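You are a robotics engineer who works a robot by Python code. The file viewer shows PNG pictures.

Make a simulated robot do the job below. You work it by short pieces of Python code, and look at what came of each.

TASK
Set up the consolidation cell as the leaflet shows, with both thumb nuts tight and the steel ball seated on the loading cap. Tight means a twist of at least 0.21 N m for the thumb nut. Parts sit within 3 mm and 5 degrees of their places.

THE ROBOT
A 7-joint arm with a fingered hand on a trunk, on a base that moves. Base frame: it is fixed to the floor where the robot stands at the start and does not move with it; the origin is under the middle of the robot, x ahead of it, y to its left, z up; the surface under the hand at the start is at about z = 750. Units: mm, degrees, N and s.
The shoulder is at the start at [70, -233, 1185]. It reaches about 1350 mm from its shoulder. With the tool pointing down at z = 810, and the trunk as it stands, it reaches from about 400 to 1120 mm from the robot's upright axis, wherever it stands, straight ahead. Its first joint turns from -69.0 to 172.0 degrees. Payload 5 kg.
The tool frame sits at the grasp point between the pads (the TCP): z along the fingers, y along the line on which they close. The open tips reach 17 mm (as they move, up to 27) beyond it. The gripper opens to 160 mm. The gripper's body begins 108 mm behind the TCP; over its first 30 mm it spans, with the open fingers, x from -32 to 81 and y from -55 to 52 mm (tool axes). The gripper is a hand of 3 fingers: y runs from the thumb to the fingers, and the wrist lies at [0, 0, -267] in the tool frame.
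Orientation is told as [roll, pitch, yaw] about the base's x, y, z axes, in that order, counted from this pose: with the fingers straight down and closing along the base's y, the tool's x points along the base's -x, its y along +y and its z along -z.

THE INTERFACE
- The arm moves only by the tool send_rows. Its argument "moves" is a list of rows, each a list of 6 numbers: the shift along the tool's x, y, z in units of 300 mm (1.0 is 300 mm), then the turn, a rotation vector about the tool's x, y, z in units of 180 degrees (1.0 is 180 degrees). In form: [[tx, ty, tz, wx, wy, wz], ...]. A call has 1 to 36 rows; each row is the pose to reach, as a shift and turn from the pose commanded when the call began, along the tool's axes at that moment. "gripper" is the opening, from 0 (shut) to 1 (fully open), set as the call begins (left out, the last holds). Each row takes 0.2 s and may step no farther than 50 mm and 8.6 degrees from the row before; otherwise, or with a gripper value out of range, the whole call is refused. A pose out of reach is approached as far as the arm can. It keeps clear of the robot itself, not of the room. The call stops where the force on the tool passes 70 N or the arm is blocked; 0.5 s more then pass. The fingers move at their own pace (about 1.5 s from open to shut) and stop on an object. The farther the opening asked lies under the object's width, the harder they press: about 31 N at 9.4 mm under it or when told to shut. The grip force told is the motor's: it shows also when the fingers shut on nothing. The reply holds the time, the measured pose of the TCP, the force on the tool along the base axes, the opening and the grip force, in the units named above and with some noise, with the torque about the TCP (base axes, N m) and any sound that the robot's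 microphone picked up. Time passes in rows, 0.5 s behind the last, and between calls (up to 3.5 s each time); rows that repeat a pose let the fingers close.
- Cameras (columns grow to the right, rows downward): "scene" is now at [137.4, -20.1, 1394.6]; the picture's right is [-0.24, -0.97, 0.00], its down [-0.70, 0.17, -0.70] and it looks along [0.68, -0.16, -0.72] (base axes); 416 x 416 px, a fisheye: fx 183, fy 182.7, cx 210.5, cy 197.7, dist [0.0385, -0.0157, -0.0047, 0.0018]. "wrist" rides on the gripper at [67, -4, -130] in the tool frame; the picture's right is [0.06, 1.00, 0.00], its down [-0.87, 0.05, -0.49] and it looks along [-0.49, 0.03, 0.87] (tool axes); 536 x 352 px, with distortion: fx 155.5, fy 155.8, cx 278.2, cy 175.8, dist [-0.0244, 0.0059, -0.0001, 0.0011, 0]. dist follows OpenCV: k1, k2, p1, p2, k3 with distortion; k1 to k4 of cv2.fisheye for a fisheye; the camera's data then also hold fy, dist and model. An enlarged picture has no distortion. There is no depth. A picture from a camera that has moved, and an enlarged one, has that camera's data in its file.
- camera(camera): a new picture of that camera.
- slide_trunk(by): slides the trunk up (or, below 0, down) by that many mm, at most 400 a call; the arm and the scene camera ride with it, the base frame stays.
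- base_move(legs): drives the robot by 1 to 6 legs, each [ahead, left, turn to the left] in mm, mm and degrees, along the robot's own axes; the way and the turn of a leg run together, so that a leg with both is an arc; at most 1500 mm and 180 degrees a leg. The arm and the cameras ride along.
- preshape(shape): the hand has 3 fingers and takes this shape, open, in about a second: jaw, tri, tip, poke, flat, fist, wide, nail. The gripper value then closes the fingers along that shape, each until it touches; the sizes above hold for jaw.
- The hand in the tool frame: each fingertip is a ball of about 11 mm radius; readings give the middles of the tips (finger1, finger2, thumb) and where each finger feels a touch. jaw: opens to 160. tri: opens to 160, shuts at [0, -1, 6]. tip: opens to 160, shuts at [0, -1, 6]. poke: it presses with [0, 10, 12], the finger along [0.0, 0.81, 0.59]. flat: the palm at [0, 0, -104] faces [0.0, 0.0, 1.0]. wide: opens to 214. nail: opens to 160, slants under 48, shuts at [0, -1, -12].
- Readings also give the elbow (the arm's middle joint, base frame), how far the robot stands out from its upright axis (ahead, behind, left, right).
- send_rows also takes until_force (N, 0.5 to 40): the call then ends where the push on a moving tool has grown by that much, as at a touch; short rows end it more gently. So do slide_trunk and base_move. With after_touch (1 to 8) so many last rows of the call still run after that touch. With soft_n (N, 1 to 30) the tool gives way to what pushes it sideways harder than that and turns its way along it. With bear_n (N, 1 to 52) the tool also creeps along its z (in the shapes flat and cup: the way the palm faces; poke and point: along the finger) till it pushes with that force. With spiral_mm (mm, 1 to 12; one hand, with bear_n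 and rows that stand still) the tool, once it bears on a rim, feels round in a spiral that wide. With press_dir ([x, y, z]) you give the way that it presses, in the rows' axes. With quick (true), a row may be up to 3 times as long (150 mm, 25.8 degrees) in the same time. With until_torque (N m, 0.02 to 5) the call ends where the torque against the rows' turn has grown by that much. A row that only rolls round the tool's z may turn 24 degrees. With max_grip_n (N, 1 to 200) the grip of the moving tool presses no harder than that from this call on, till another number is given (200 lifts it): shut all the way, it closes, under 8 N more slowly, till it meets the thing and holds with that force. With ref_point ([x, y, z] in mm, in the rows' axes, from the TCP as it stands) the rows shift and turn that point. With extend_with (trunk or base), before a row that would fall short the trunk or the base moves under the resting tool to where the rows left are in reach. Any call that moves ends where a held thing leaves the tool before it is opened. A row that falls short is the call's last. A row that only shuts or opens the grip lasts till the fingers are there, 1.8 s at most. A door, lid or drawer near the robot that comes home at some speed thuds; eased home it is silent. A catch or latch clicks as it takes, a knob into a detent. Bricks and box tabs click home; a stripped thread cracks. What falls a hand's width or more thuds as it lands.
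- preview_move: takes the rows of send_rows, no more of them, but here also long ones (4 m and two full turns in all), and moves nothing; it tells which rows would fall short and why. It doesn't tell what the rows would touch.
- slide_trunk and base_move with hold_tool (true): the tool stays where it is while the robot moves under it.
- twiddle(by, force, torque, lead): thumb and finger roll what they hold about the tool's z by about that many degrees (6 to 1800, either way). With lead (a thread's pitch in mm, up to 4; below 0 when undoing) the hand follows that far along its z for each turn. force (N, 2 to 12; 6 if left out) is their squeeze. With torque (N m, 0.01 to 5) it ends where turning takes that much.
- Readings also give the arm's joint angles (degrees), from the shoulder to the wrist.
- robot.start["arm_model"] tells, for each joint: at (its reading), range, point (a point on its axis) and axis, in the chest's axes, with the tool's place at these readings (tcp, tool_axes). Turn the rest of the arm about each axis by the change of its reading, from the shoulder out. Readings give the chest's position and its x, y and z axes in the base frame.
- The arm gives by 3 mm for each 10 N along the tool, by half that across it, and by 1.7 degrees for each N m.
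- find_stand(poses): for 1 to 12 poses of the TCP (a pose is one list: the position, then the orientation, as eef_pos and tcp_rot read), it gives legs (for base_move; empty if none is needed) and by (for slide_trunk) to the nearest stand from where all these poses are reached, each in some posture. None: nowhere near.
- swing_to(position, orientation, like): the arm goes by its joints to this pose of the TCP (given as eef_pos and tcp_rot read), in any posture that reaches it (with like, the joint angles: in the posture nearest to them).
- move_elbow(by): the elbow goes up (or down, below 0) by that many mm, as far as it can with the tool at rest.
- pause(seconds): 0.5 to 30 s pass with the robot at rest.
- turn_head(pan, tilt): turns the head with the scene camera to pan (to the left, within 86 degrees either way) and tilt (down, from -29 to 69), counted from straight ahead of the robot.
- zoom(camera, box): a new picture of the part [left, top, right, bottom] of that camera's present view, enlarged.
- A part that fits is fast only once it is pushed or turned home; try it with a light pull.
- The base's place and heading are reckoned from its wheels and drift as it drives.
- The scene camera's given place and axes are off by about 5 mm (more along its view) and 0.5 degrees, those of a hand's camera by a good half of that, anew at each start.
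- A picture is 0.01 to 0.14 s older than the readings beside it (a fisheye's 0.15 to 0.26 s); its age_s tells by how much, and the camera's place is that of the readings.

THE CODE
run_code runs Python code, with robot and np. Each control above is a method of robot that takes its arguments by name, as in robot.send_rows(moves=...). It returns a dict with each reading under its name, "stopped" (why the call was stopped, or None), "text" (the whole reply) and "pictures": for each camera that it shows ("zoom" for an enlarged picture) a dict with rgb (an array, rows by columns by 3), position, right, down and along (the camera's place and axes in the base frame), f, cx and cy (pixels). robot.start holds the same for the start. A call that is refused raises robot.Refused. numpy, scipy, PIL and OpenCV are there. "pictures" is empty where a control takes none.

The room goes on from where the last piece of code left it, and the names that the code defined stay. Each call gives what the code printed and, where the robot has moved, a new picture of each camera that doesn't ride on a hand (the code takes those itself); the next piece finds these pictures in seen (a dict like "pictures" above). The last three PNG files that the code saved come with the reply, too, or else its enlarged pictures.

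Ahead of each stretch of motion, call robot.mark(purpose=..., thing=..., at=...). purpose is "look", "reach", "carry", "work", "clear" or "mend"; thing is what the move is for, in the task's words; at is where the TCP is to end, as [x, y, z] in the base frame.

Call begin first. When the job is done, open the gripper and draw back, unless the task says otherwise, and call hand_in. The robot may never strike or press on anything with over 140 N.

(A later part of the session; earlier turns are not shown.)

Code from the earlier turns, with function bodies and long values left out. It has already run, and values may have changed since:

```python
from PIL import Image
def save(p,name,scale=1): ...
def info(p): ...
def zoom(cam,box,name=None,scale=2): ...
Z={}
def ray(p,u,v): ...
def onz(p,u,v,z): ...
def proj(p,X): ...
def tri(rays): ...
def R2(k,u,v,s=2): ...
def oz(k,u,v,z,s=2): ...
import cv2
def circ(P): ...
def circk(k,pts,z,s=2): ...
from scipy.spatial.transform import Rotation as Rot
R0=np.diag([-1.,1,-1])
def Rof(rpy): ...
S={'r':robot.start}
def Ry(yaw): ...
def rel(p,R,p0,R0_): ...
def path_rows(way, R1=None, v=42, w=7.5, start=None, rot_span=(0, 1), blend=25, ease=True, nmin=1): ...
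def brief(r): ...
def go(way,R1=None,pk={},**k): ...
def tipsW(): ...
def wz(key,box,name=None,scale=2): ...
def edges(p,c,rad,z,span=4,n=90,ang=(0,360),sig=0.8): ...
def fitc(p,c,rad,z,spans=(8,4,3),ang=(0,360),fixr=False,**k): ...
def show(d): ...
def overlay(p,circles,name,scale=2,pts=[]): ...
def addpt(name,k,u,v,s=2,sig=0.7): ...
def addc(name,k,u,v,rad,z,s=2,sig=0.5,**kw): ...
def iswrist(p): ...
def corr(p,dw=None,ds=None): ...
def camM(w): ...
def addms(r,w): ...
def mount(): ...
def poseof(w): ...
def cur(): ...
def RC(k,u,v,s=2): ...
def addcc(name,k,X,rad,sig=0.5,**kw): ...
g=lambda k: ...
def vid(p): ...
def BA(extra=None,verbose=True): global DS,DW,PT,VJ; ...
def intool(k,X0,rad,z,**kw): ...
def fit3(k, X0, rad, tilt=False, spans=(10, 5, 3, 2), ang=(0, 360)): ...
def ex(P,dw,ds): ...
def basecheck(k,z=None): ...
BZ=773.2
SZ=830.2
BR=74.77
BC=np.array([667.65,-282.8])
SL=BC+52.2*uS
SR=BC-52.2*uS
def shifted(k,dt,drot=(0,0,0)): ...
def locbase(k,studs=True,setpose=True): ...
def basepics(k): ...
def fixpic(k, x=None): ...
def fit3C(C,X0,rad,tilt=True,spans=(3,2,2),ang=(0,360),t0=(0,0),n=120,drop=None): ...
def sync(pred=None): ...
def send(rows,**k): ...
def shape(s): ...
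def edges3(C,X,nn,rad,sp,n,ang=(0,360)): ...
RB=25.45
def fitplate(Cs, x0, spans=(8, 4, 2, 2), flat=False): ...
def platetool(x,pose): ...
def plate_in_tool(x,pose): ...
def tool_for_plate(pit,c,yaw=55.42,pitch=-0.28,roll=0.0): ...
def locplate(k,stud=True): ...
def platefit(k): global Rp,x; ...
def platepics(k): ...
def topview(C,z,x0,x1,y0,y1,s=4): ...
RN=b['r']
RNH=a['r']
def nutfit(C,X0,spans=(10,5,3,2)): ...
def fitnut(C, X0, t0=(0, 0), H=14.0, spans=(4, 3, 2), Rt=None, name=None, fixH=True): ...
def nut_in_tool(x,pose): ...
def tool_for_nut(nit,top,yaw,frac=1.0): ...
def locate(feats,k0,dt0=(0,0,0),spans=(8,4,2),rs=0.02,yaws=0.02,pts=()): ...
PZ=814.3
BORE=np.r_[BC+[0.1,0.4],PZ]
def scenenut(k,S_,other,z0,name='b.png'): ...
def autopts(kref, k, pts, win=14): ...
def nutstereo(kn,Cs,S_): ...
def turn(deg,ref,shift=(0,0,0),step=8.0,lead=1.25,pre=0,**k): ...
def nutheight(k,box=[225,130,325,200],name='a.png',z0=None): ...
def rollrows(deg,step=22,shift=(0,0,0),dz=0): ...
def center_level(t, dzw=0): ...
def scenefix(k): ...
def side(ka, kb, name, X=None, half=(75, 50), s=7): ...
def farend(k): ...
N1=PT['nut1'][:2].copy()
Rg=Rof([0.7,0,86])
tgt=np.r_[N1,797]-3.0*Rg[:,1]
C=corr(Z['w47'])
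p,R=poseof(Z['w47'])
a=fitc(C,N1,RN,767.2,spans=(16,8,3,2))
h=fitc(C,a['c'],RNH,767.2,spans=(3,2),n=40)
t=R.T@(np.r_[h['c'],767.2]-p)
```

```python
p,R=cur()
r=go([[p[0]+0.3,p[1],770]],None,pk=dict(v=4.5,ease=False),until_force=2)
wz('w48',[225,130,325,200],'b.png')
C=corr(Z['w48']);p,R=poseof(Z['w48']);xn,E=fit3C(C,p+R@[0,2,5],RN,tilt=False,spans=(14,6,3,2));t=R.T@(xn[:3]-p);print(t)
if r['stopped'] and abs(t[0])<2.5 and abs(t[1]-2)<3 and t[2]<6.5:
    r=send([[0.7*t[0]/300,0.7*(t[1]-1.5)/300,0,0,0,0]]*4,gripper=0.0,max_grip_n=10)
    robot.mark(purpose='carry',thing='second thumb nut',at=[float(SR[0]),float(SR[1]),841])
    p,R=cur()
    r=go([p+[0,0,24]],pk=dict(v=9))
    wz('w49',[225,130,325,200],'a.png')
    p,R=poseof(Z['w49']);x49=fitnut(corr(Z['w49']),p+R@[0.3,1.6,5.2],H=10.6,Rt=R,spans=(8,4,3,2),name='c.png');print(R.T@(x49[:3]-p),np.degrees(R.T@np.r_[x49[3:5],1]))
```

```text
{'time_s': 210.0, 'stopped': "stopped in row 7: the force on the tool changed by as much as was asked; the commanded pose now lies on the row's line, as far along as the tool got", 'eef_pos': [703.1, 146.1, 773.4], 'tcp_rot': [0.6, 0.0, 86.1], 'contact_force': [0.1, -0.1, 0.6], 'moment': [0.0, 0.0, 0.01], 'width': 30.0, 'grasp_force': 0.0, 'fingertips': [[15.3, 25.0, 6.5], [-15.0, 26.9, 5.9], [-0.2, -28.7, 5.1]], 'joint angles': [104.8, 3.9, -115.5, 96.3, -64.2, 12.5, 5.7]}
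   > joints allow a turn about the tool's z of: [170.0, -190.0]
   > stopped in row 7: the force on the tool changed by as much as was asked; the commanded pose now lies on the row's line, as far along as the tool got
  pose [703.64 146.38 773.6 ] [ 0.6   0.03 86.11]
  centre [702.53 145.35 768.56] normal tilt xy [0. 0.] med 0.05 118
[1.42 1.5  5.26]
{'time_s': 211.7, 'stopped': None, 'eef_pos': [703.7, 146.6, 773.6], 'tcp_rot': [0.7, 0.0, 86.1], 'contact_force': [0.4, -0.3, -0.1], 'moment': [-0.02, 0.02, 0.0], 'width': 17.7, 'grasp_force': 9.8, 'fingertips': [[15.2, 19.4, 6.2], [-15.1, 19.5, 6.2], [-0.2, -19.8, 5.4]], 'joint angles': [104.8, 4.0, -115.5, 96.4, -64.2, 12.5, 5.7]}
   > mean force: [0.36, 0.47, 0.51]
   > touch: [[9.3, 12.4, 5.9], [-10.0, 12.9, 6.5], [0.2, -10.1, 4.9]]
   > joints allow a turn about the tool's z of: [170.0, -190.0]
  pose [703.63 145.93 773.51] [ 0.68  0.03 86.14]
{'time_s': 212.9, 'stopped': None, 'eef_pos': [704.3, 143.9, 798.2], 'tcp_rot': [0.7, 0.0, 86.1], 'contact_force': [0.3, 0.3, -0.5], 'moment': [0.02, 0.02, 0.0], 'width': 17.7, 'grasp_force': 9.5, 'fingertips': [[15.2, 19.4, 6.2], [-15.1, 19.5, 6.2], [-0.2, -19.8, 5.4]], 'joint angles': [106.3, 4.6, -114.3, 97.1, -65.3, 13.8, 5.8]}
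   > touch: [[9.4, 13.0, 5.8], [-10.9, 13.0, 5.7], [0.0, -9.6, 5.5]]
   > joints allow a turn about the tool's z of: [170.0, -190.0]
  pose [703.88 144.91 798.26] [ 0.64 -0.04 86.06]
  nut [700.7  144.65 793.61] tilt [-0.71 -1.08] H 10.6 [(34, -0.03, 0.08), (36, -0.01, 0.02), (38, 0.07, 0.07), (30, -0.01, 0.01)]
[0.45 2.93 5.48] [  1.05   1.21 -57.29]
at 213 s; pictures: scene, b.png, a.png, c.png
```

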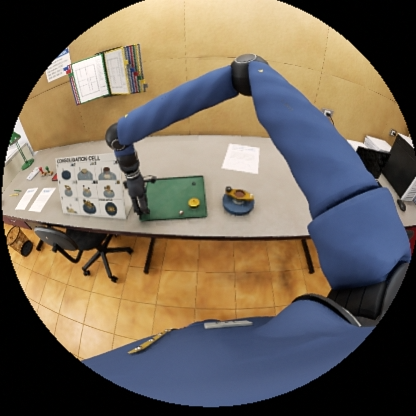

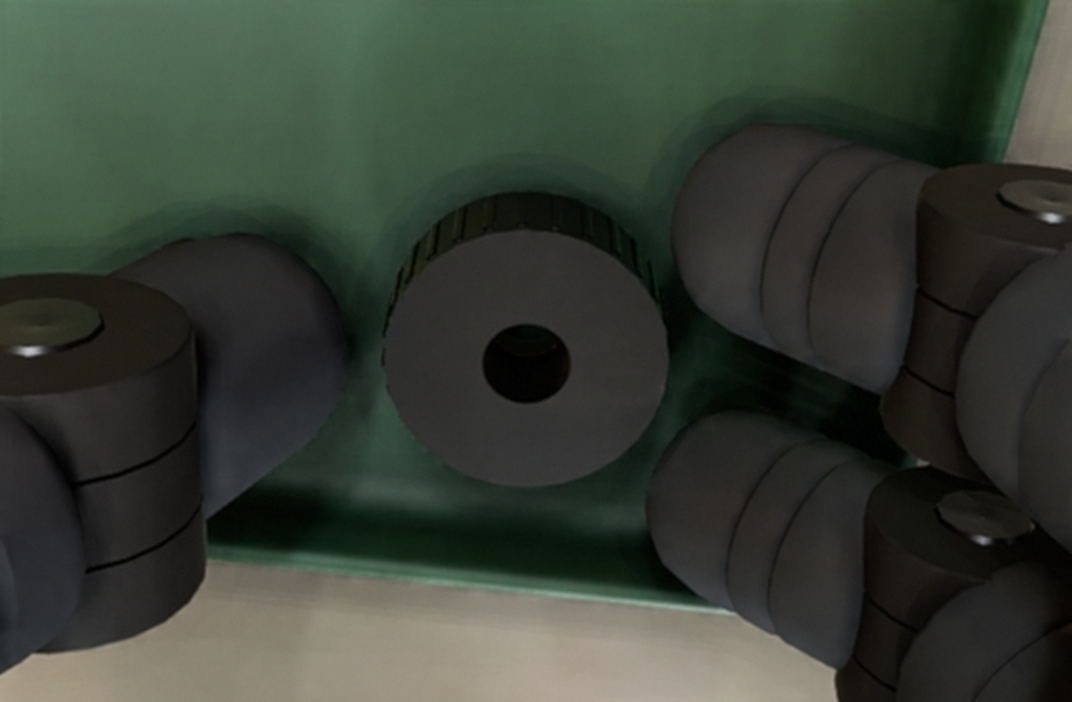

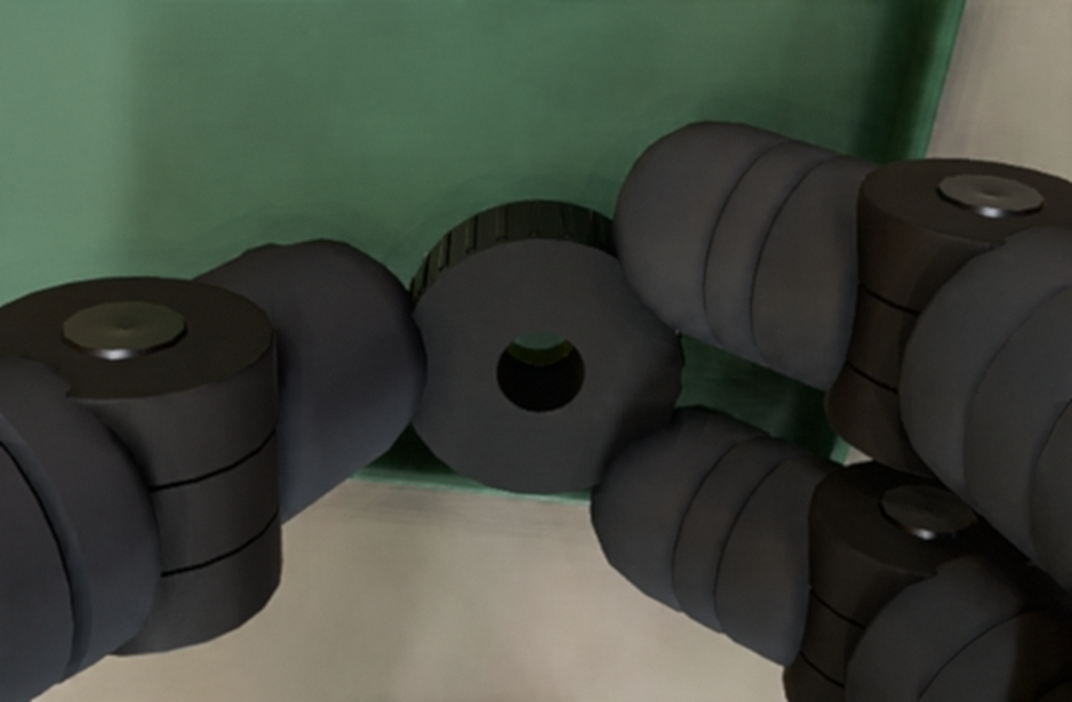

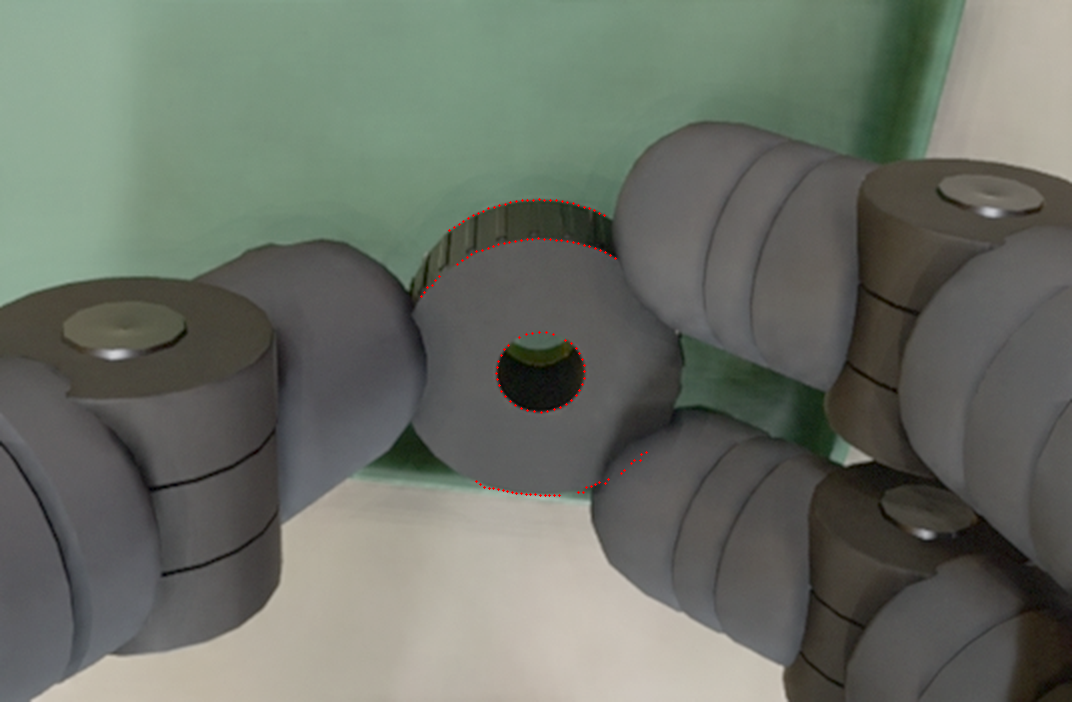

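```python
HN=15.0
n=np.array([np.radians(0.6),np.radians(0.9),-1]);nit=(np.array([0.4,2.9,5.6]),n/np.linalg.norm(n))
tgt,Rg=tool_for_nut(nit,np.r_[SR,SZ+HN+5.5],222,0.7);print(tgt,Rot.from_matrix(Rg@R0).as_euler('xyz',degrees=True))
p,R=cur()
rows=path_rows([[p[0]-3,p[1]-40,845],[tgt[0]+18,tgt[1]+130,876],[tgt[0],tgt[1],874],tgt],Rg,v=34,w=8.3,blend=25,rot_span=(0.04,0.97));print(len(rows))
pv=robot.preview_move(moves=[[float(a) for a in q] for q in rows])['text'];print(pv)
if pv.startswith('every row'):
    r=send(rows)
    wz('w50t',[195,30,365,210],'a.png');wz('w50n',[225,130,325,200],'c.png')
    p,R=cur();Cs=scenenut('h31',SR,SL,p[2]-5.6)
```

```text
[ 635.8  -323.89  856.26] [   0.63    0.42 -138.  ]
23
every row is in reach
fingertips at the last pose, as now bent (base frame): [[661.0, -329.0, 851.0], [639.0, -349.0, 851.0], [623.0, -309.0, 852.0]]
{'time_s': 217.9, 'stopped': None, 'eef_pos': [634.3, -321.9, 858.1], 'tcp_rot': [0.8, 0.1, -137.9], 'contact_force': [-0.6, -1.0, 1.2], 'moment': [-0.01, 0.0, -0.02], 'width': 17.7, 'grasp_force': 9.9, 'fingertips': [[15.2, 19.4, 6.2], [-15.1, 19.5, 6.2], [-0.2, -19.8, 5.4]], 'joint angles': [122.7, 50.6, -128.8, 123.2, -69.2, 9.1, -154.6]}
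   > touch: [[10.8, 13.7, 6.0], [-9.4, 13.4, 5.7], [-0.4, -9.3, 5.1]]
   > joints allow a turn about the tool's z of: [330.0, -20.0]
  pose [ 635.   -322.3   857.66] [   0.79    0.12 -137.95]
at 218 s; pictures: scene, a.png, c.png, b.png
```

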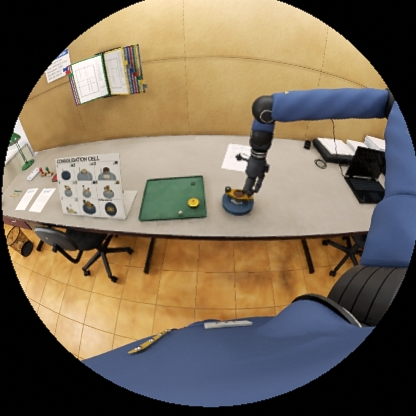

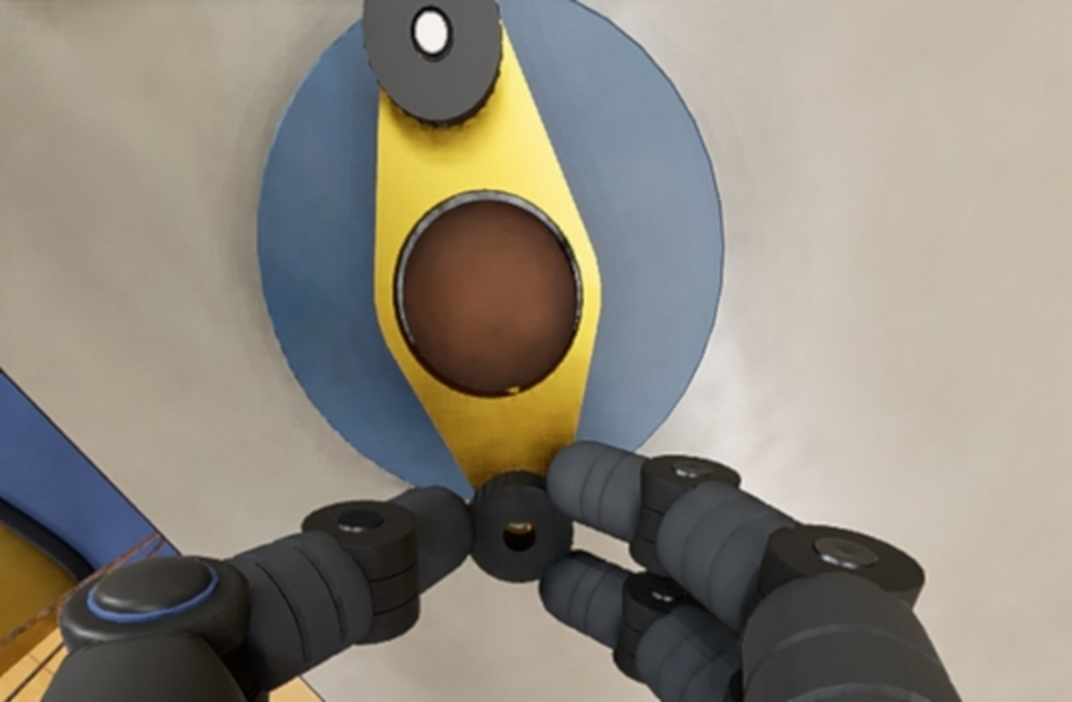

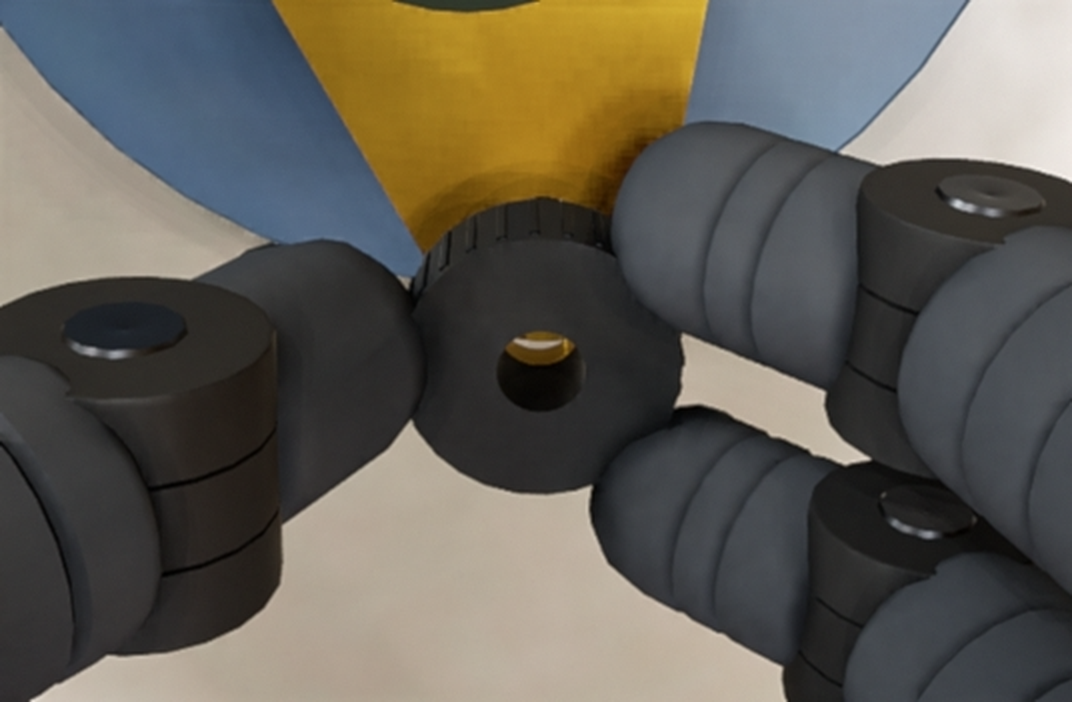

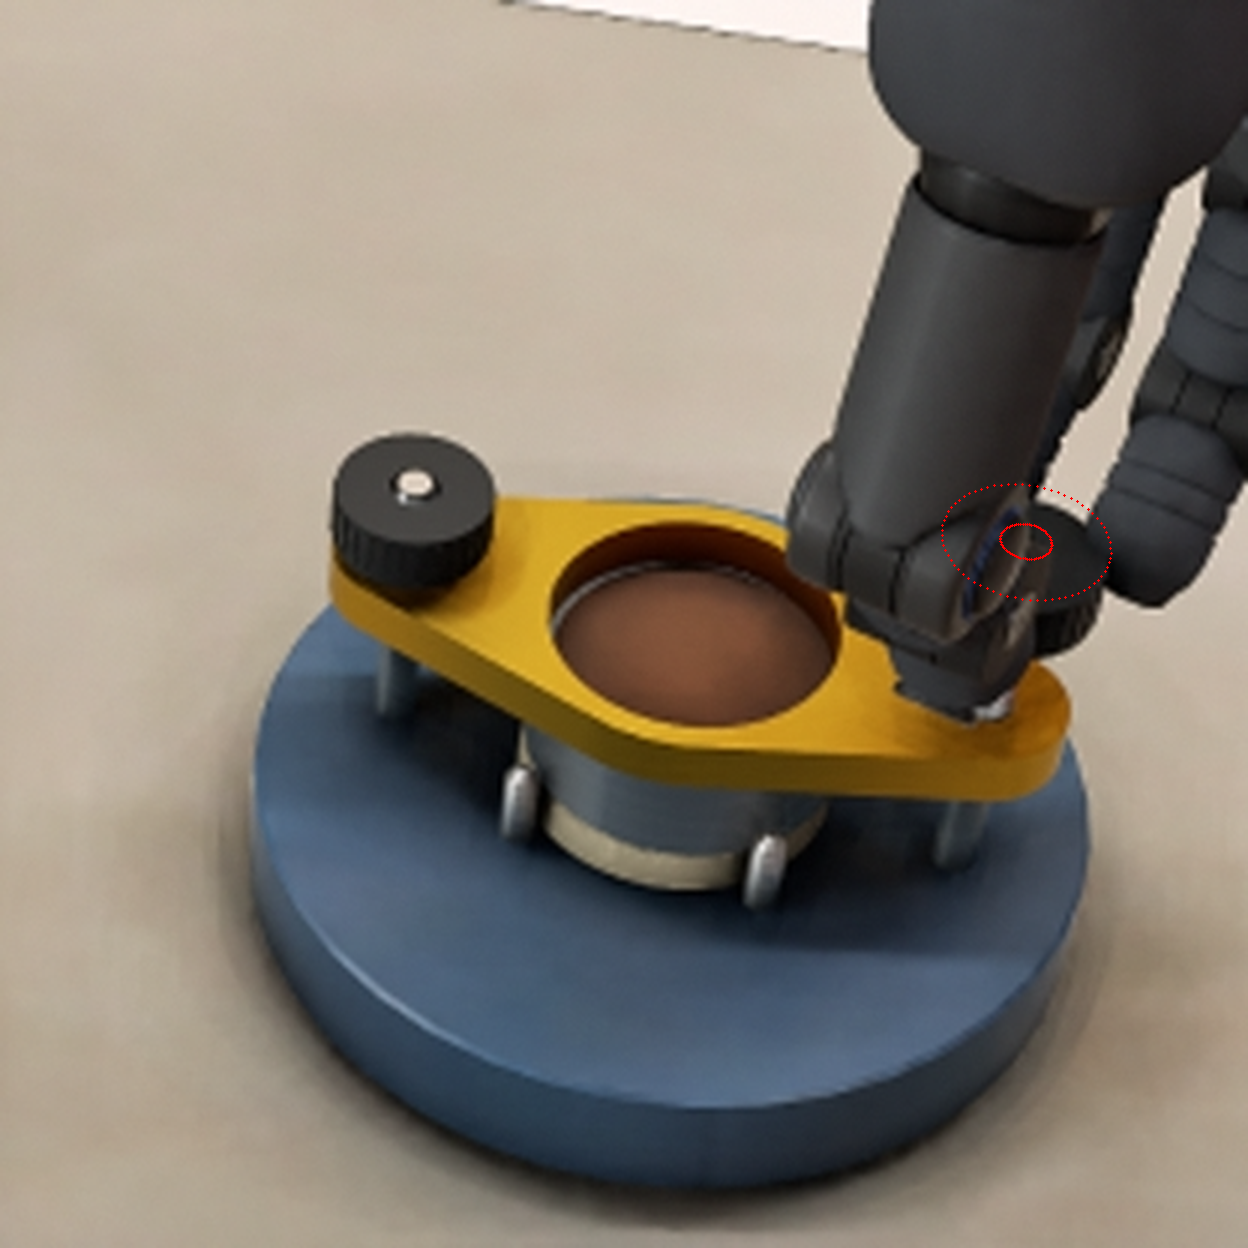

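```python
p,R=locate([('w50t',BC,BR,BZ,60,1.0,(85,205)),('w50t',BC,BR,BZ,60,1.0,(265,385)),('w50t',SL,2.95,SZ,30,1.5)],'w50t',spans=(4,3,2),pts=[('w50t',431,32,np.r_[SL,SZ],1.5)]);S['pose']=(p,R)
C=fixpic('w50t');xb,E=fit3C(C,BORE,RB,tilt=False,spans=(4,3,2));xs_,E=fit3C(C,np.r_[BC,803.5],25,tilt=False,spans=(4,3,2),ang=(-30,150))
nw=R@nit[1];Cw=fixpic('w50n')
xn=fitnut(Cw,p+R@nit[0],t0=np.degrees(nw[:2]),H=10.6,Rt=R);print('  tool',R.T@(xn[:3]-p),'top-stud',xn[:2]-SR)
print('bottom - stud',xn[:3]-HN*np.r_[xn[3:5],1]-np.r_[SR,SZ])
# scene ray to the nut's visible rim
Cs=S['Cs'];d=fitc(Cs,xn[:2],RN,xn[2],spans=(6,3,2),ang=(235,350),fixr=True,n=40);print(show(d),d['c']-SR)
overlay(C,[(BC,BR,BZ),(BORE[:2],RB,PZ),(SL,2.95,SZ)],'a.png')
overlay(Cs,[(xn[:2],RN,xn[2]),(xn[:2],RN,xn[2]-10.6)],'b.png',scale=3)
```

```text
locate dt [ 0.06 -1.82 -2.03] drot [-0.01  0.01 -0.  ] TCP [ 634.92 -322.97  856.62] [   0.79    0.12 -138.01] [(59, -0.01, 0.13), (58, 0.02, 0.07), (30, 0.14, 0.14)] [-0.2  -0.08]
  centre [ 667.76 -282.51  813.14] normal tilt xy [0. 0.] med 0.115 120
  centre [ 668.1  -282.54  817.04] normal tilt xy [0. 0.] med 0.076 120
  nut [ 637.18 -324.93  850.83] tilt [0.75 0.08] H 10.6 [(33, -0.01, 0.02), (30, -0.01, 0.04), (37, 0.09, 0.12), (28, -0.01, 0.02)]
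  tool [0.36 2.89 5.83] top-stud [-0.85  0.85]
bottom - stud [-1.04  0.83  5.63]
{'c': array([ 636.32, -324.5 ]), 'r': 13.85, 'z': np.float64(850.8310444358336), 'med': 0.125, 'n': 33} [-1.71  1.28]
at 218 s; pictures: a.png, b.png
```

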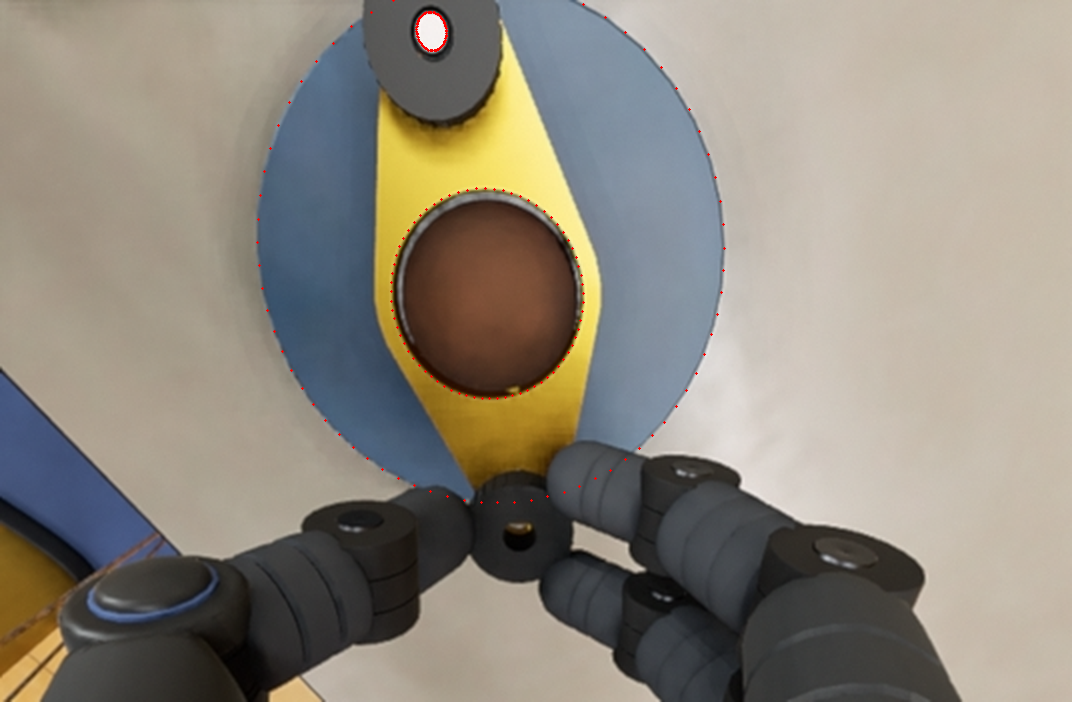

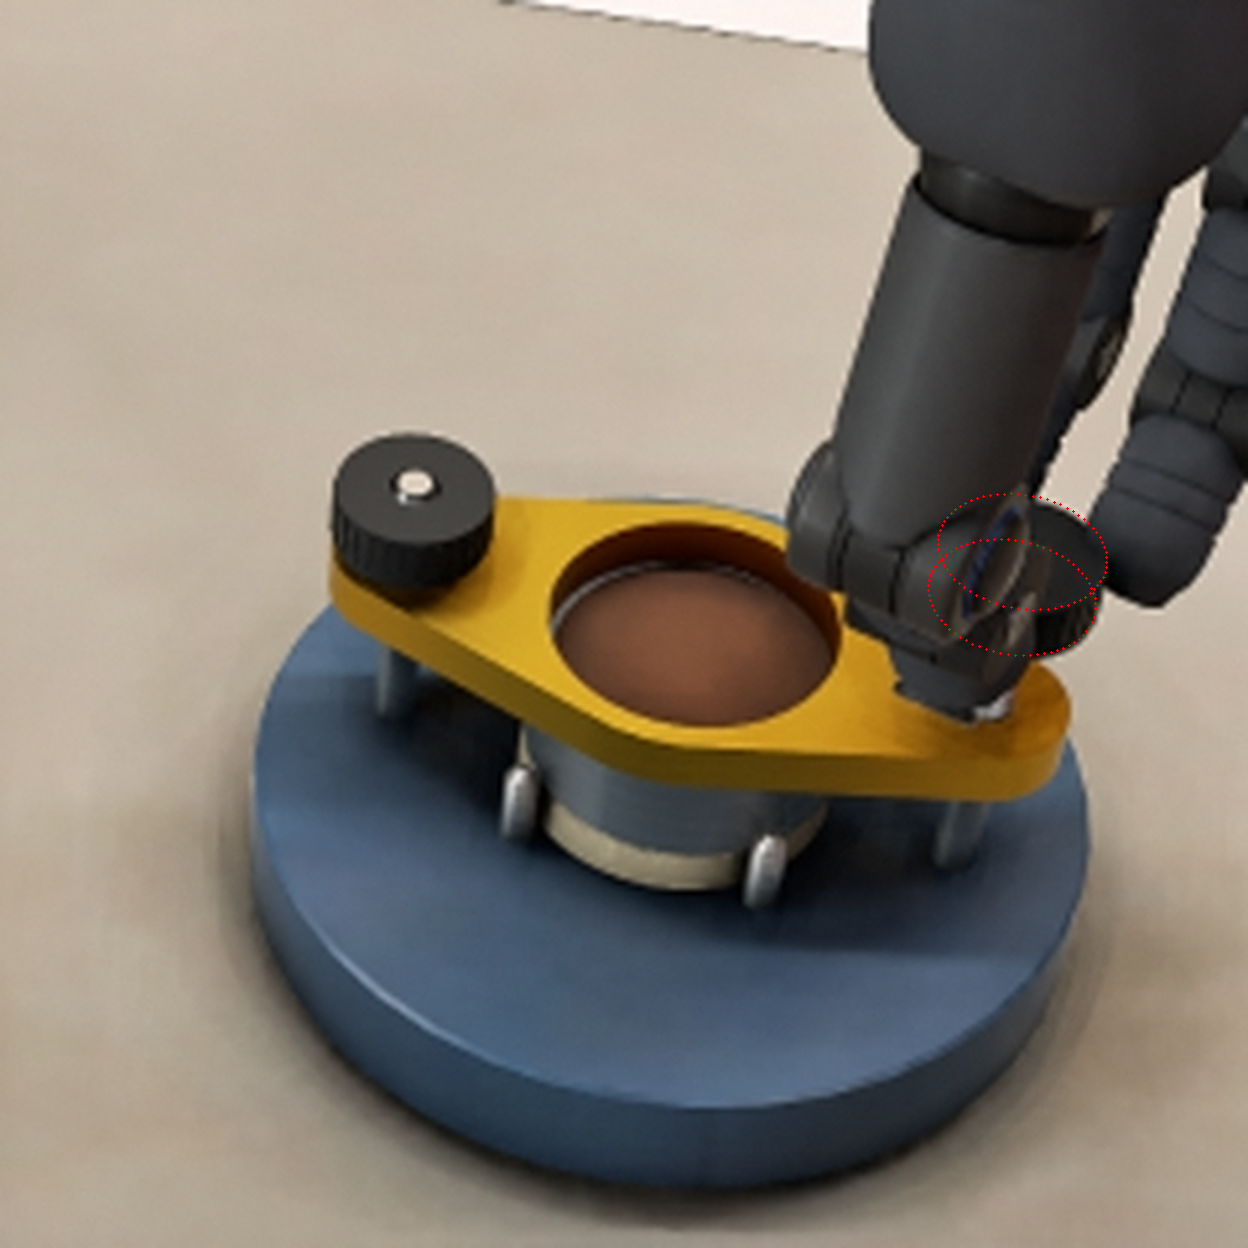

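```python
p,R=cur();d=np.array([1.2,-1.0,0])
rows=[rel(p+d+[0,0,-h],R,p,R) for h in (0.5,2,3.5,5,6.5,8,9.5,11,12.5,14,15.5,17,18.5)]
r=send(rows,until_force=2.5)
wz('w51t',[195,20,365,210],'a.png');wz('w51n',[225,130,325,200],'c.png')
```

```text
{'time_s': 219.6, 'stopped': "stopped in row 6: the force on the tool changed by as much as was asked; the commanded pose now lies on the row's line, as far along as the tool got", 'eef_pos': [637.6, -324.4, 852.5], 'tcp_rot': [0.8, 0.1, -138.0], 'contact_force': [-0.3, 0.3, 1.2], 'moment': [0.03, 0.04, -0.02], 'width': 17.8, 'grasp_force': 9.8, 'fingertips': [[15.2, 19.4, 6.2], [-15.1, 19.5, 6.2], [-0.3, -18.2, 5.3]], 'joint angles': [122.0, 50.6, -128.8, 122.6, -69.0, 8.7, -155.0]}
   > touch: [[10.4, 14.1, 6.6], [-9.6, 13.1, 5.5], [0.2, -9.6, 5.5]]
   > joints allow a turn about the tool's z of: [330.0, -10.0]
   > stopped in row 6: the force on the tool changed by as much as was asked; the commanded pose now lies on the row's line, as far along as the tool got
  pose [ 637.51 -323.2   852.18] [   0.76    0.07 -138.  ]
at 220 s; pictures: scene, a.png, c.png
```

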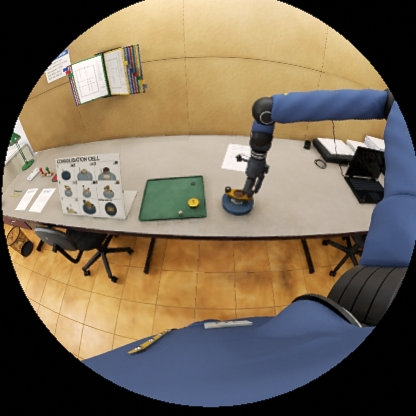

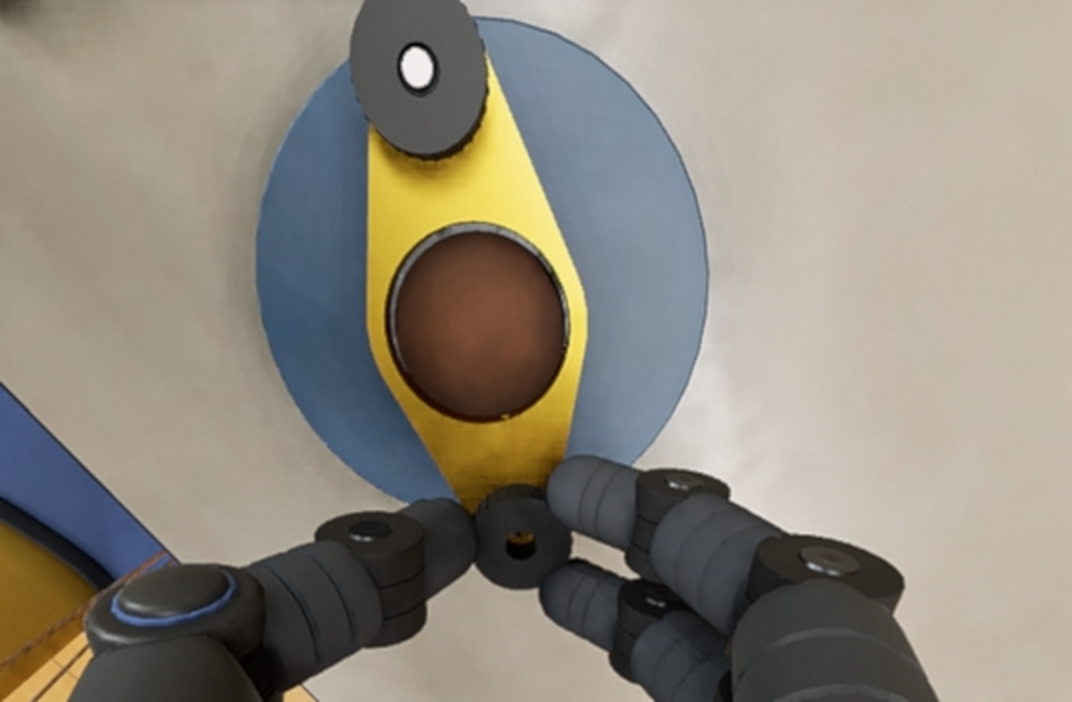

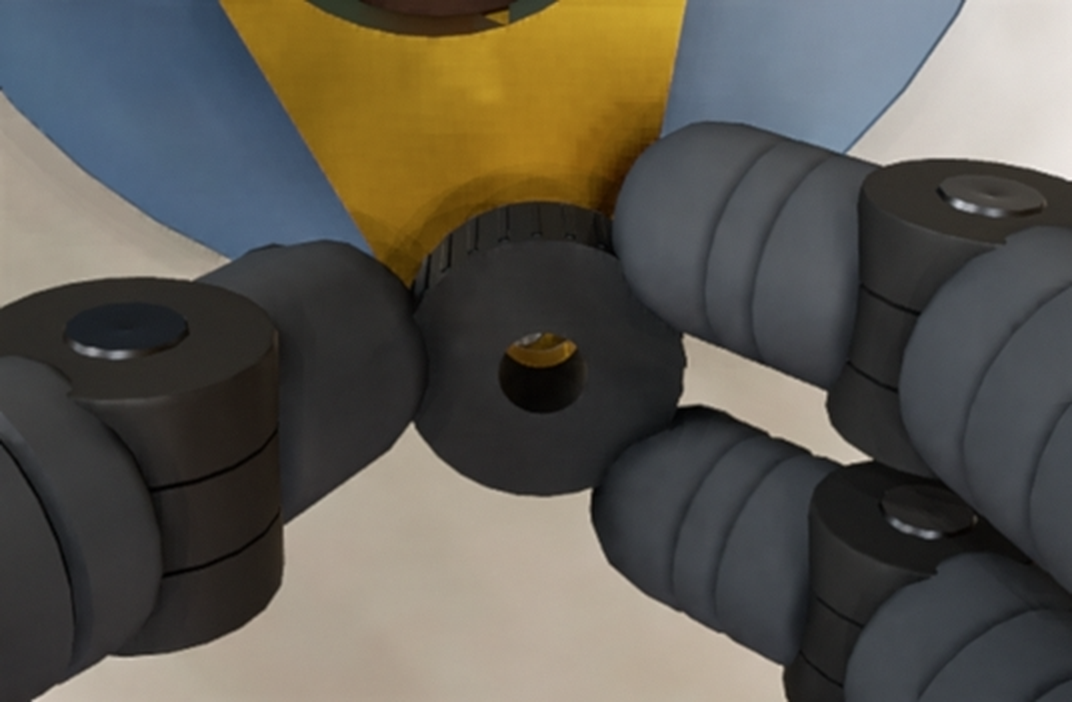

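```python
p,R=locate([('w51t',BC,BR,BZ,60,1.0,(85,205)),('w51t',BC,BR,BZ,60,1.0,(265,400)),('w51t',SL,2.95,SZ,30,1.5)],'w51t',spans=(4,3,2),pts=[('w51t',418,66,np.r_[SL,SZ],1.5)]);S['pose']=(p,R)
nw=R@nit[1];Cw=fixpic('w51n')
xn=fitnut(Cw,p+R@nit[0],t0=np.degrees(nw[:2]),H=10.6,Rt=R);print('  tool',R.T@(xn[:3]-p),'top-stud',xn[:2]-SR)
e=xn[:3]-HN*np.r_[xn[3:5],1]-np.r_[SR,SZ];print('bottom - stud',e,R.T@e)
C=dict(Cw);overlay(C,[(SR,2.95,SZ)],'a.png',scale=4);Image.open('a.png').crop((880,540,1280,900)).resize((1000,900),Image.LANCZOS).save('a.png')
```

```text
locate dt [ 0.88 -2.48 -0.97] drot [-0.01 -0.01  0.01] TCP [ 638.35 -324.53  850.88] [   0.74    0.03 -137.99] [(56, 0.01, 0.11), (59, -0.01, 0.06), (30, 0.18, 0.18)] [ 0.37 -0.14]
  nut [ 640.67 -326.61  845.33] tilt [1.28 0.38] H 10.6 [(37, -0.02, 0.03), (32, 0.01, 0.05), (39, 0.05, 0.1), (30, -0.0, 0.01)]
  tool [0.33 3.03 5.59] top-stud [ 2.65 -0.83]
bottom - stud [ 2.31 -0.93  0.13] [ 1.1   2.24 -0.1 ]
at 220 s; pictures: a.png
```

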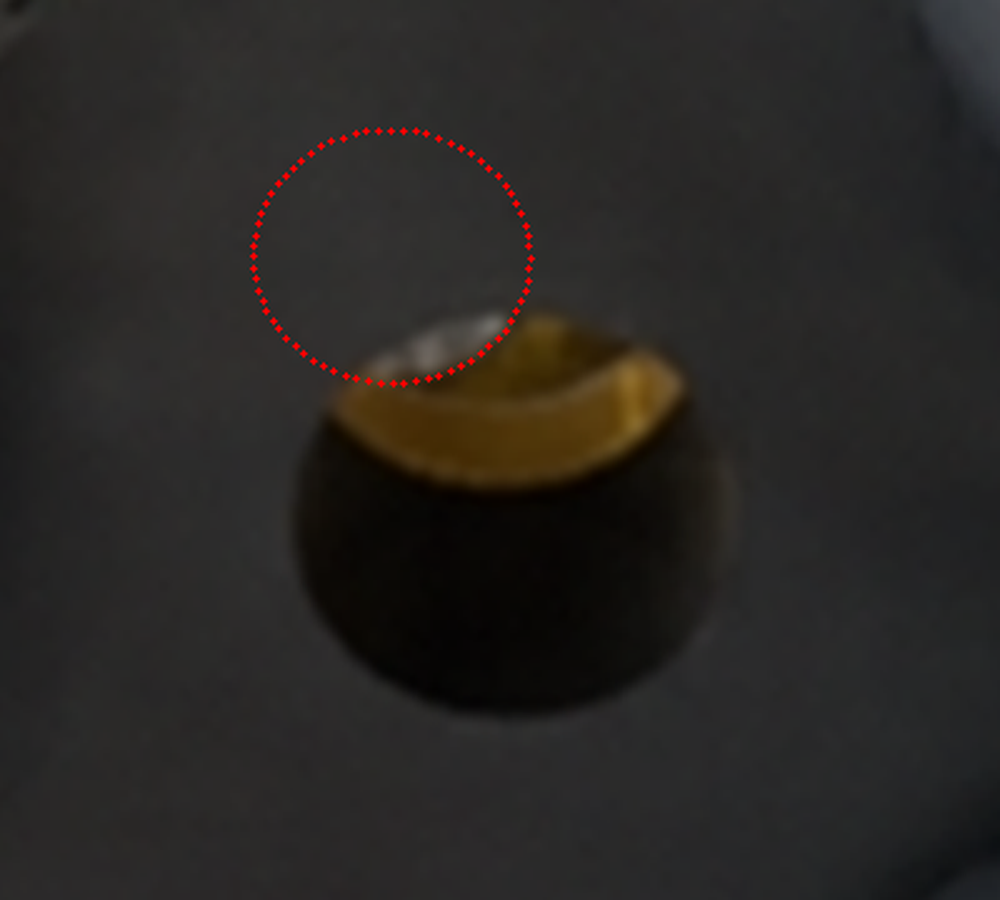

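```python
p,R=cur();d=np.array([-2.1,0.85,0])
rows=[rel(p+d*0.6+[0,0,0.7],R,p,R)]+[rel(p+d+[0,0,-h],R,p,R) for h in (-0.7,-0.3,1,2.5,4,5.5,7,8.5,10,11.5,13)]
r=send(rows,until_force=2.5)
wz('w52t',[195,10,365,210],'a.png');wz('w52n',[225,130,325,200],'c.png')
```

```text
{'time_s': 221.9, 'stopped': "stopped in row 9: the force on the tool changed by as much as was asked; the commanded pose now lies on the row's line, as far along as the tool got", 'eef_pos': [635.9, -323.3, 846.3], 'tcp_rot': [0.8, 0.1, -138.0], 'contact_force': [-0.8, 1.3, 0.0], 'moment': [0.04, -0.01, -0.01], 'width': 17.8, 'grasp_force': 9.7, 'fingertips': [[15.2, 19.4, 6.2], [-15.1, 19.5, 6.2], [-0.3, -18.2, 5.3]], 'joint angles': [121.5, 50.7, -128.8, 122.8, -68.8, 8.1, -154.9]}
   > touch: [[10.5, 13.0, 5.7], [-9.3, 12.7, 5.6], [-0.3, -10.0, 5.5]]
   > joints allow a turn about the tool's z of: [330.0, -10.0]
   > stopped in row 9: the force on the tool changed by as much as was asked; the commanded pose now lies on the row's line, as far along as the tool got
  pose [ 635.98 -323.07  846.23] [   0.8     0.07 -137.98]
at 222 s; pictures: scene, a.png, c.png
```

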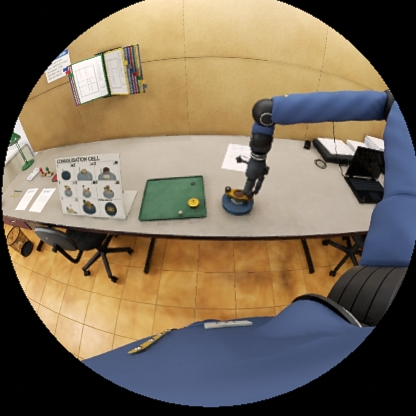

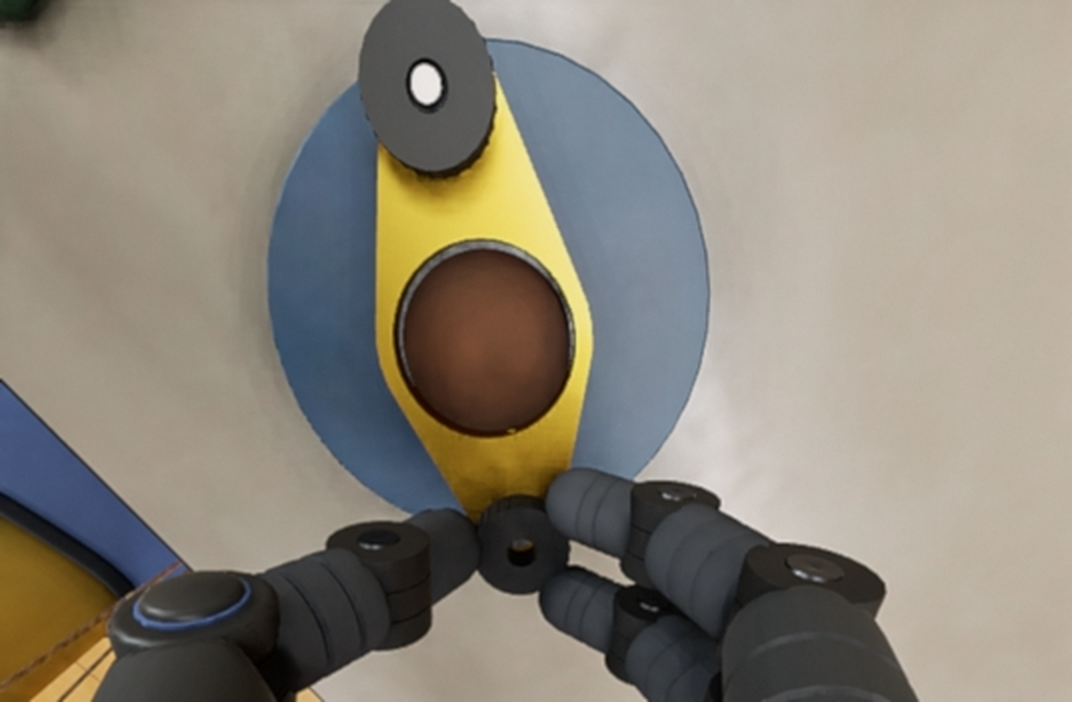

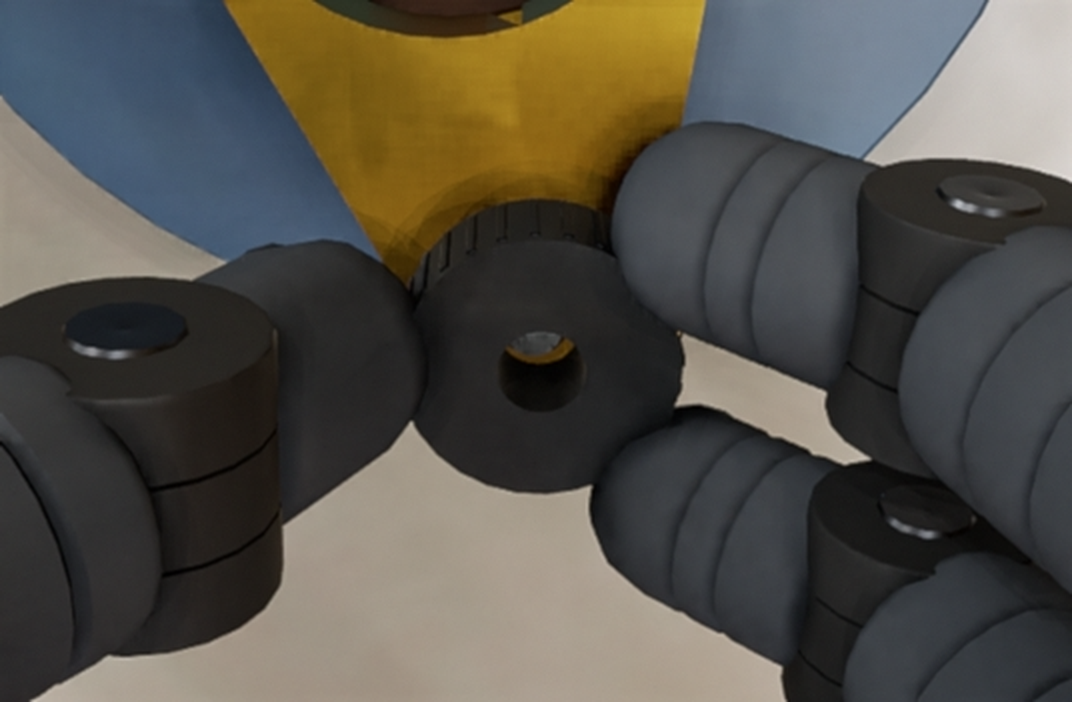

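```python
robot.mark(purpose='work',thing='second thumb nut',at=[float(SR[0]),float(SR[1]),837])
def roll(deg,ref=None,step=16,dz=0,**k):
    if ref is not None: k['ref_point']=[float(a) for a in ref]
    r=robot.send_rows(moves=[[float(x) for x in q] for q in rollrows(deg,step,dz=dz)],**k);S['r']=r;brief(r);sync();return r
r=roll(316,ref=[0.3,2.9,13],step=13,dz=1.0,bear_n=3,until_torque=0.12)
wz('w53n',[225,130,325,200],'a.png')
Z['h32']=zoom('scene',[222,182,256,216],'b.png')
```

```text
{'time_s': 227.4, 'stopped': None, 'eef_pos': [634.7, -325.3, 838.2], 'tcp_rot': [0.4, -0.1, -93.9], 'contact_force': [-0.9, 3.4, 2.2], 'moment': [0.04, -0.04, 0.05], 'width': 17.8, 'grasp_force': 10.2, 'fingertips': [[15.2, 19.4, 6.2], [-14.7, 18.5, 4.7], [0.2, -20.1, 4.8]], 'joint angles': [102.1, 56.4, -102.9, 121.7, -84.3, 3.5, 158.6]}
   > touch: [[11.3, 12.5, 5.7], [-8.8, 13.3, 4.5], [0.1, -9.8, 5.1]]
   > joints allow a turn about the tool's z of: [10.0, -330.0]
  pose [ 634.83 -324.74  838.71] [  0.41  -0.12 -93.94]
at 227 s; pictures: scene, a.png, b.png
```

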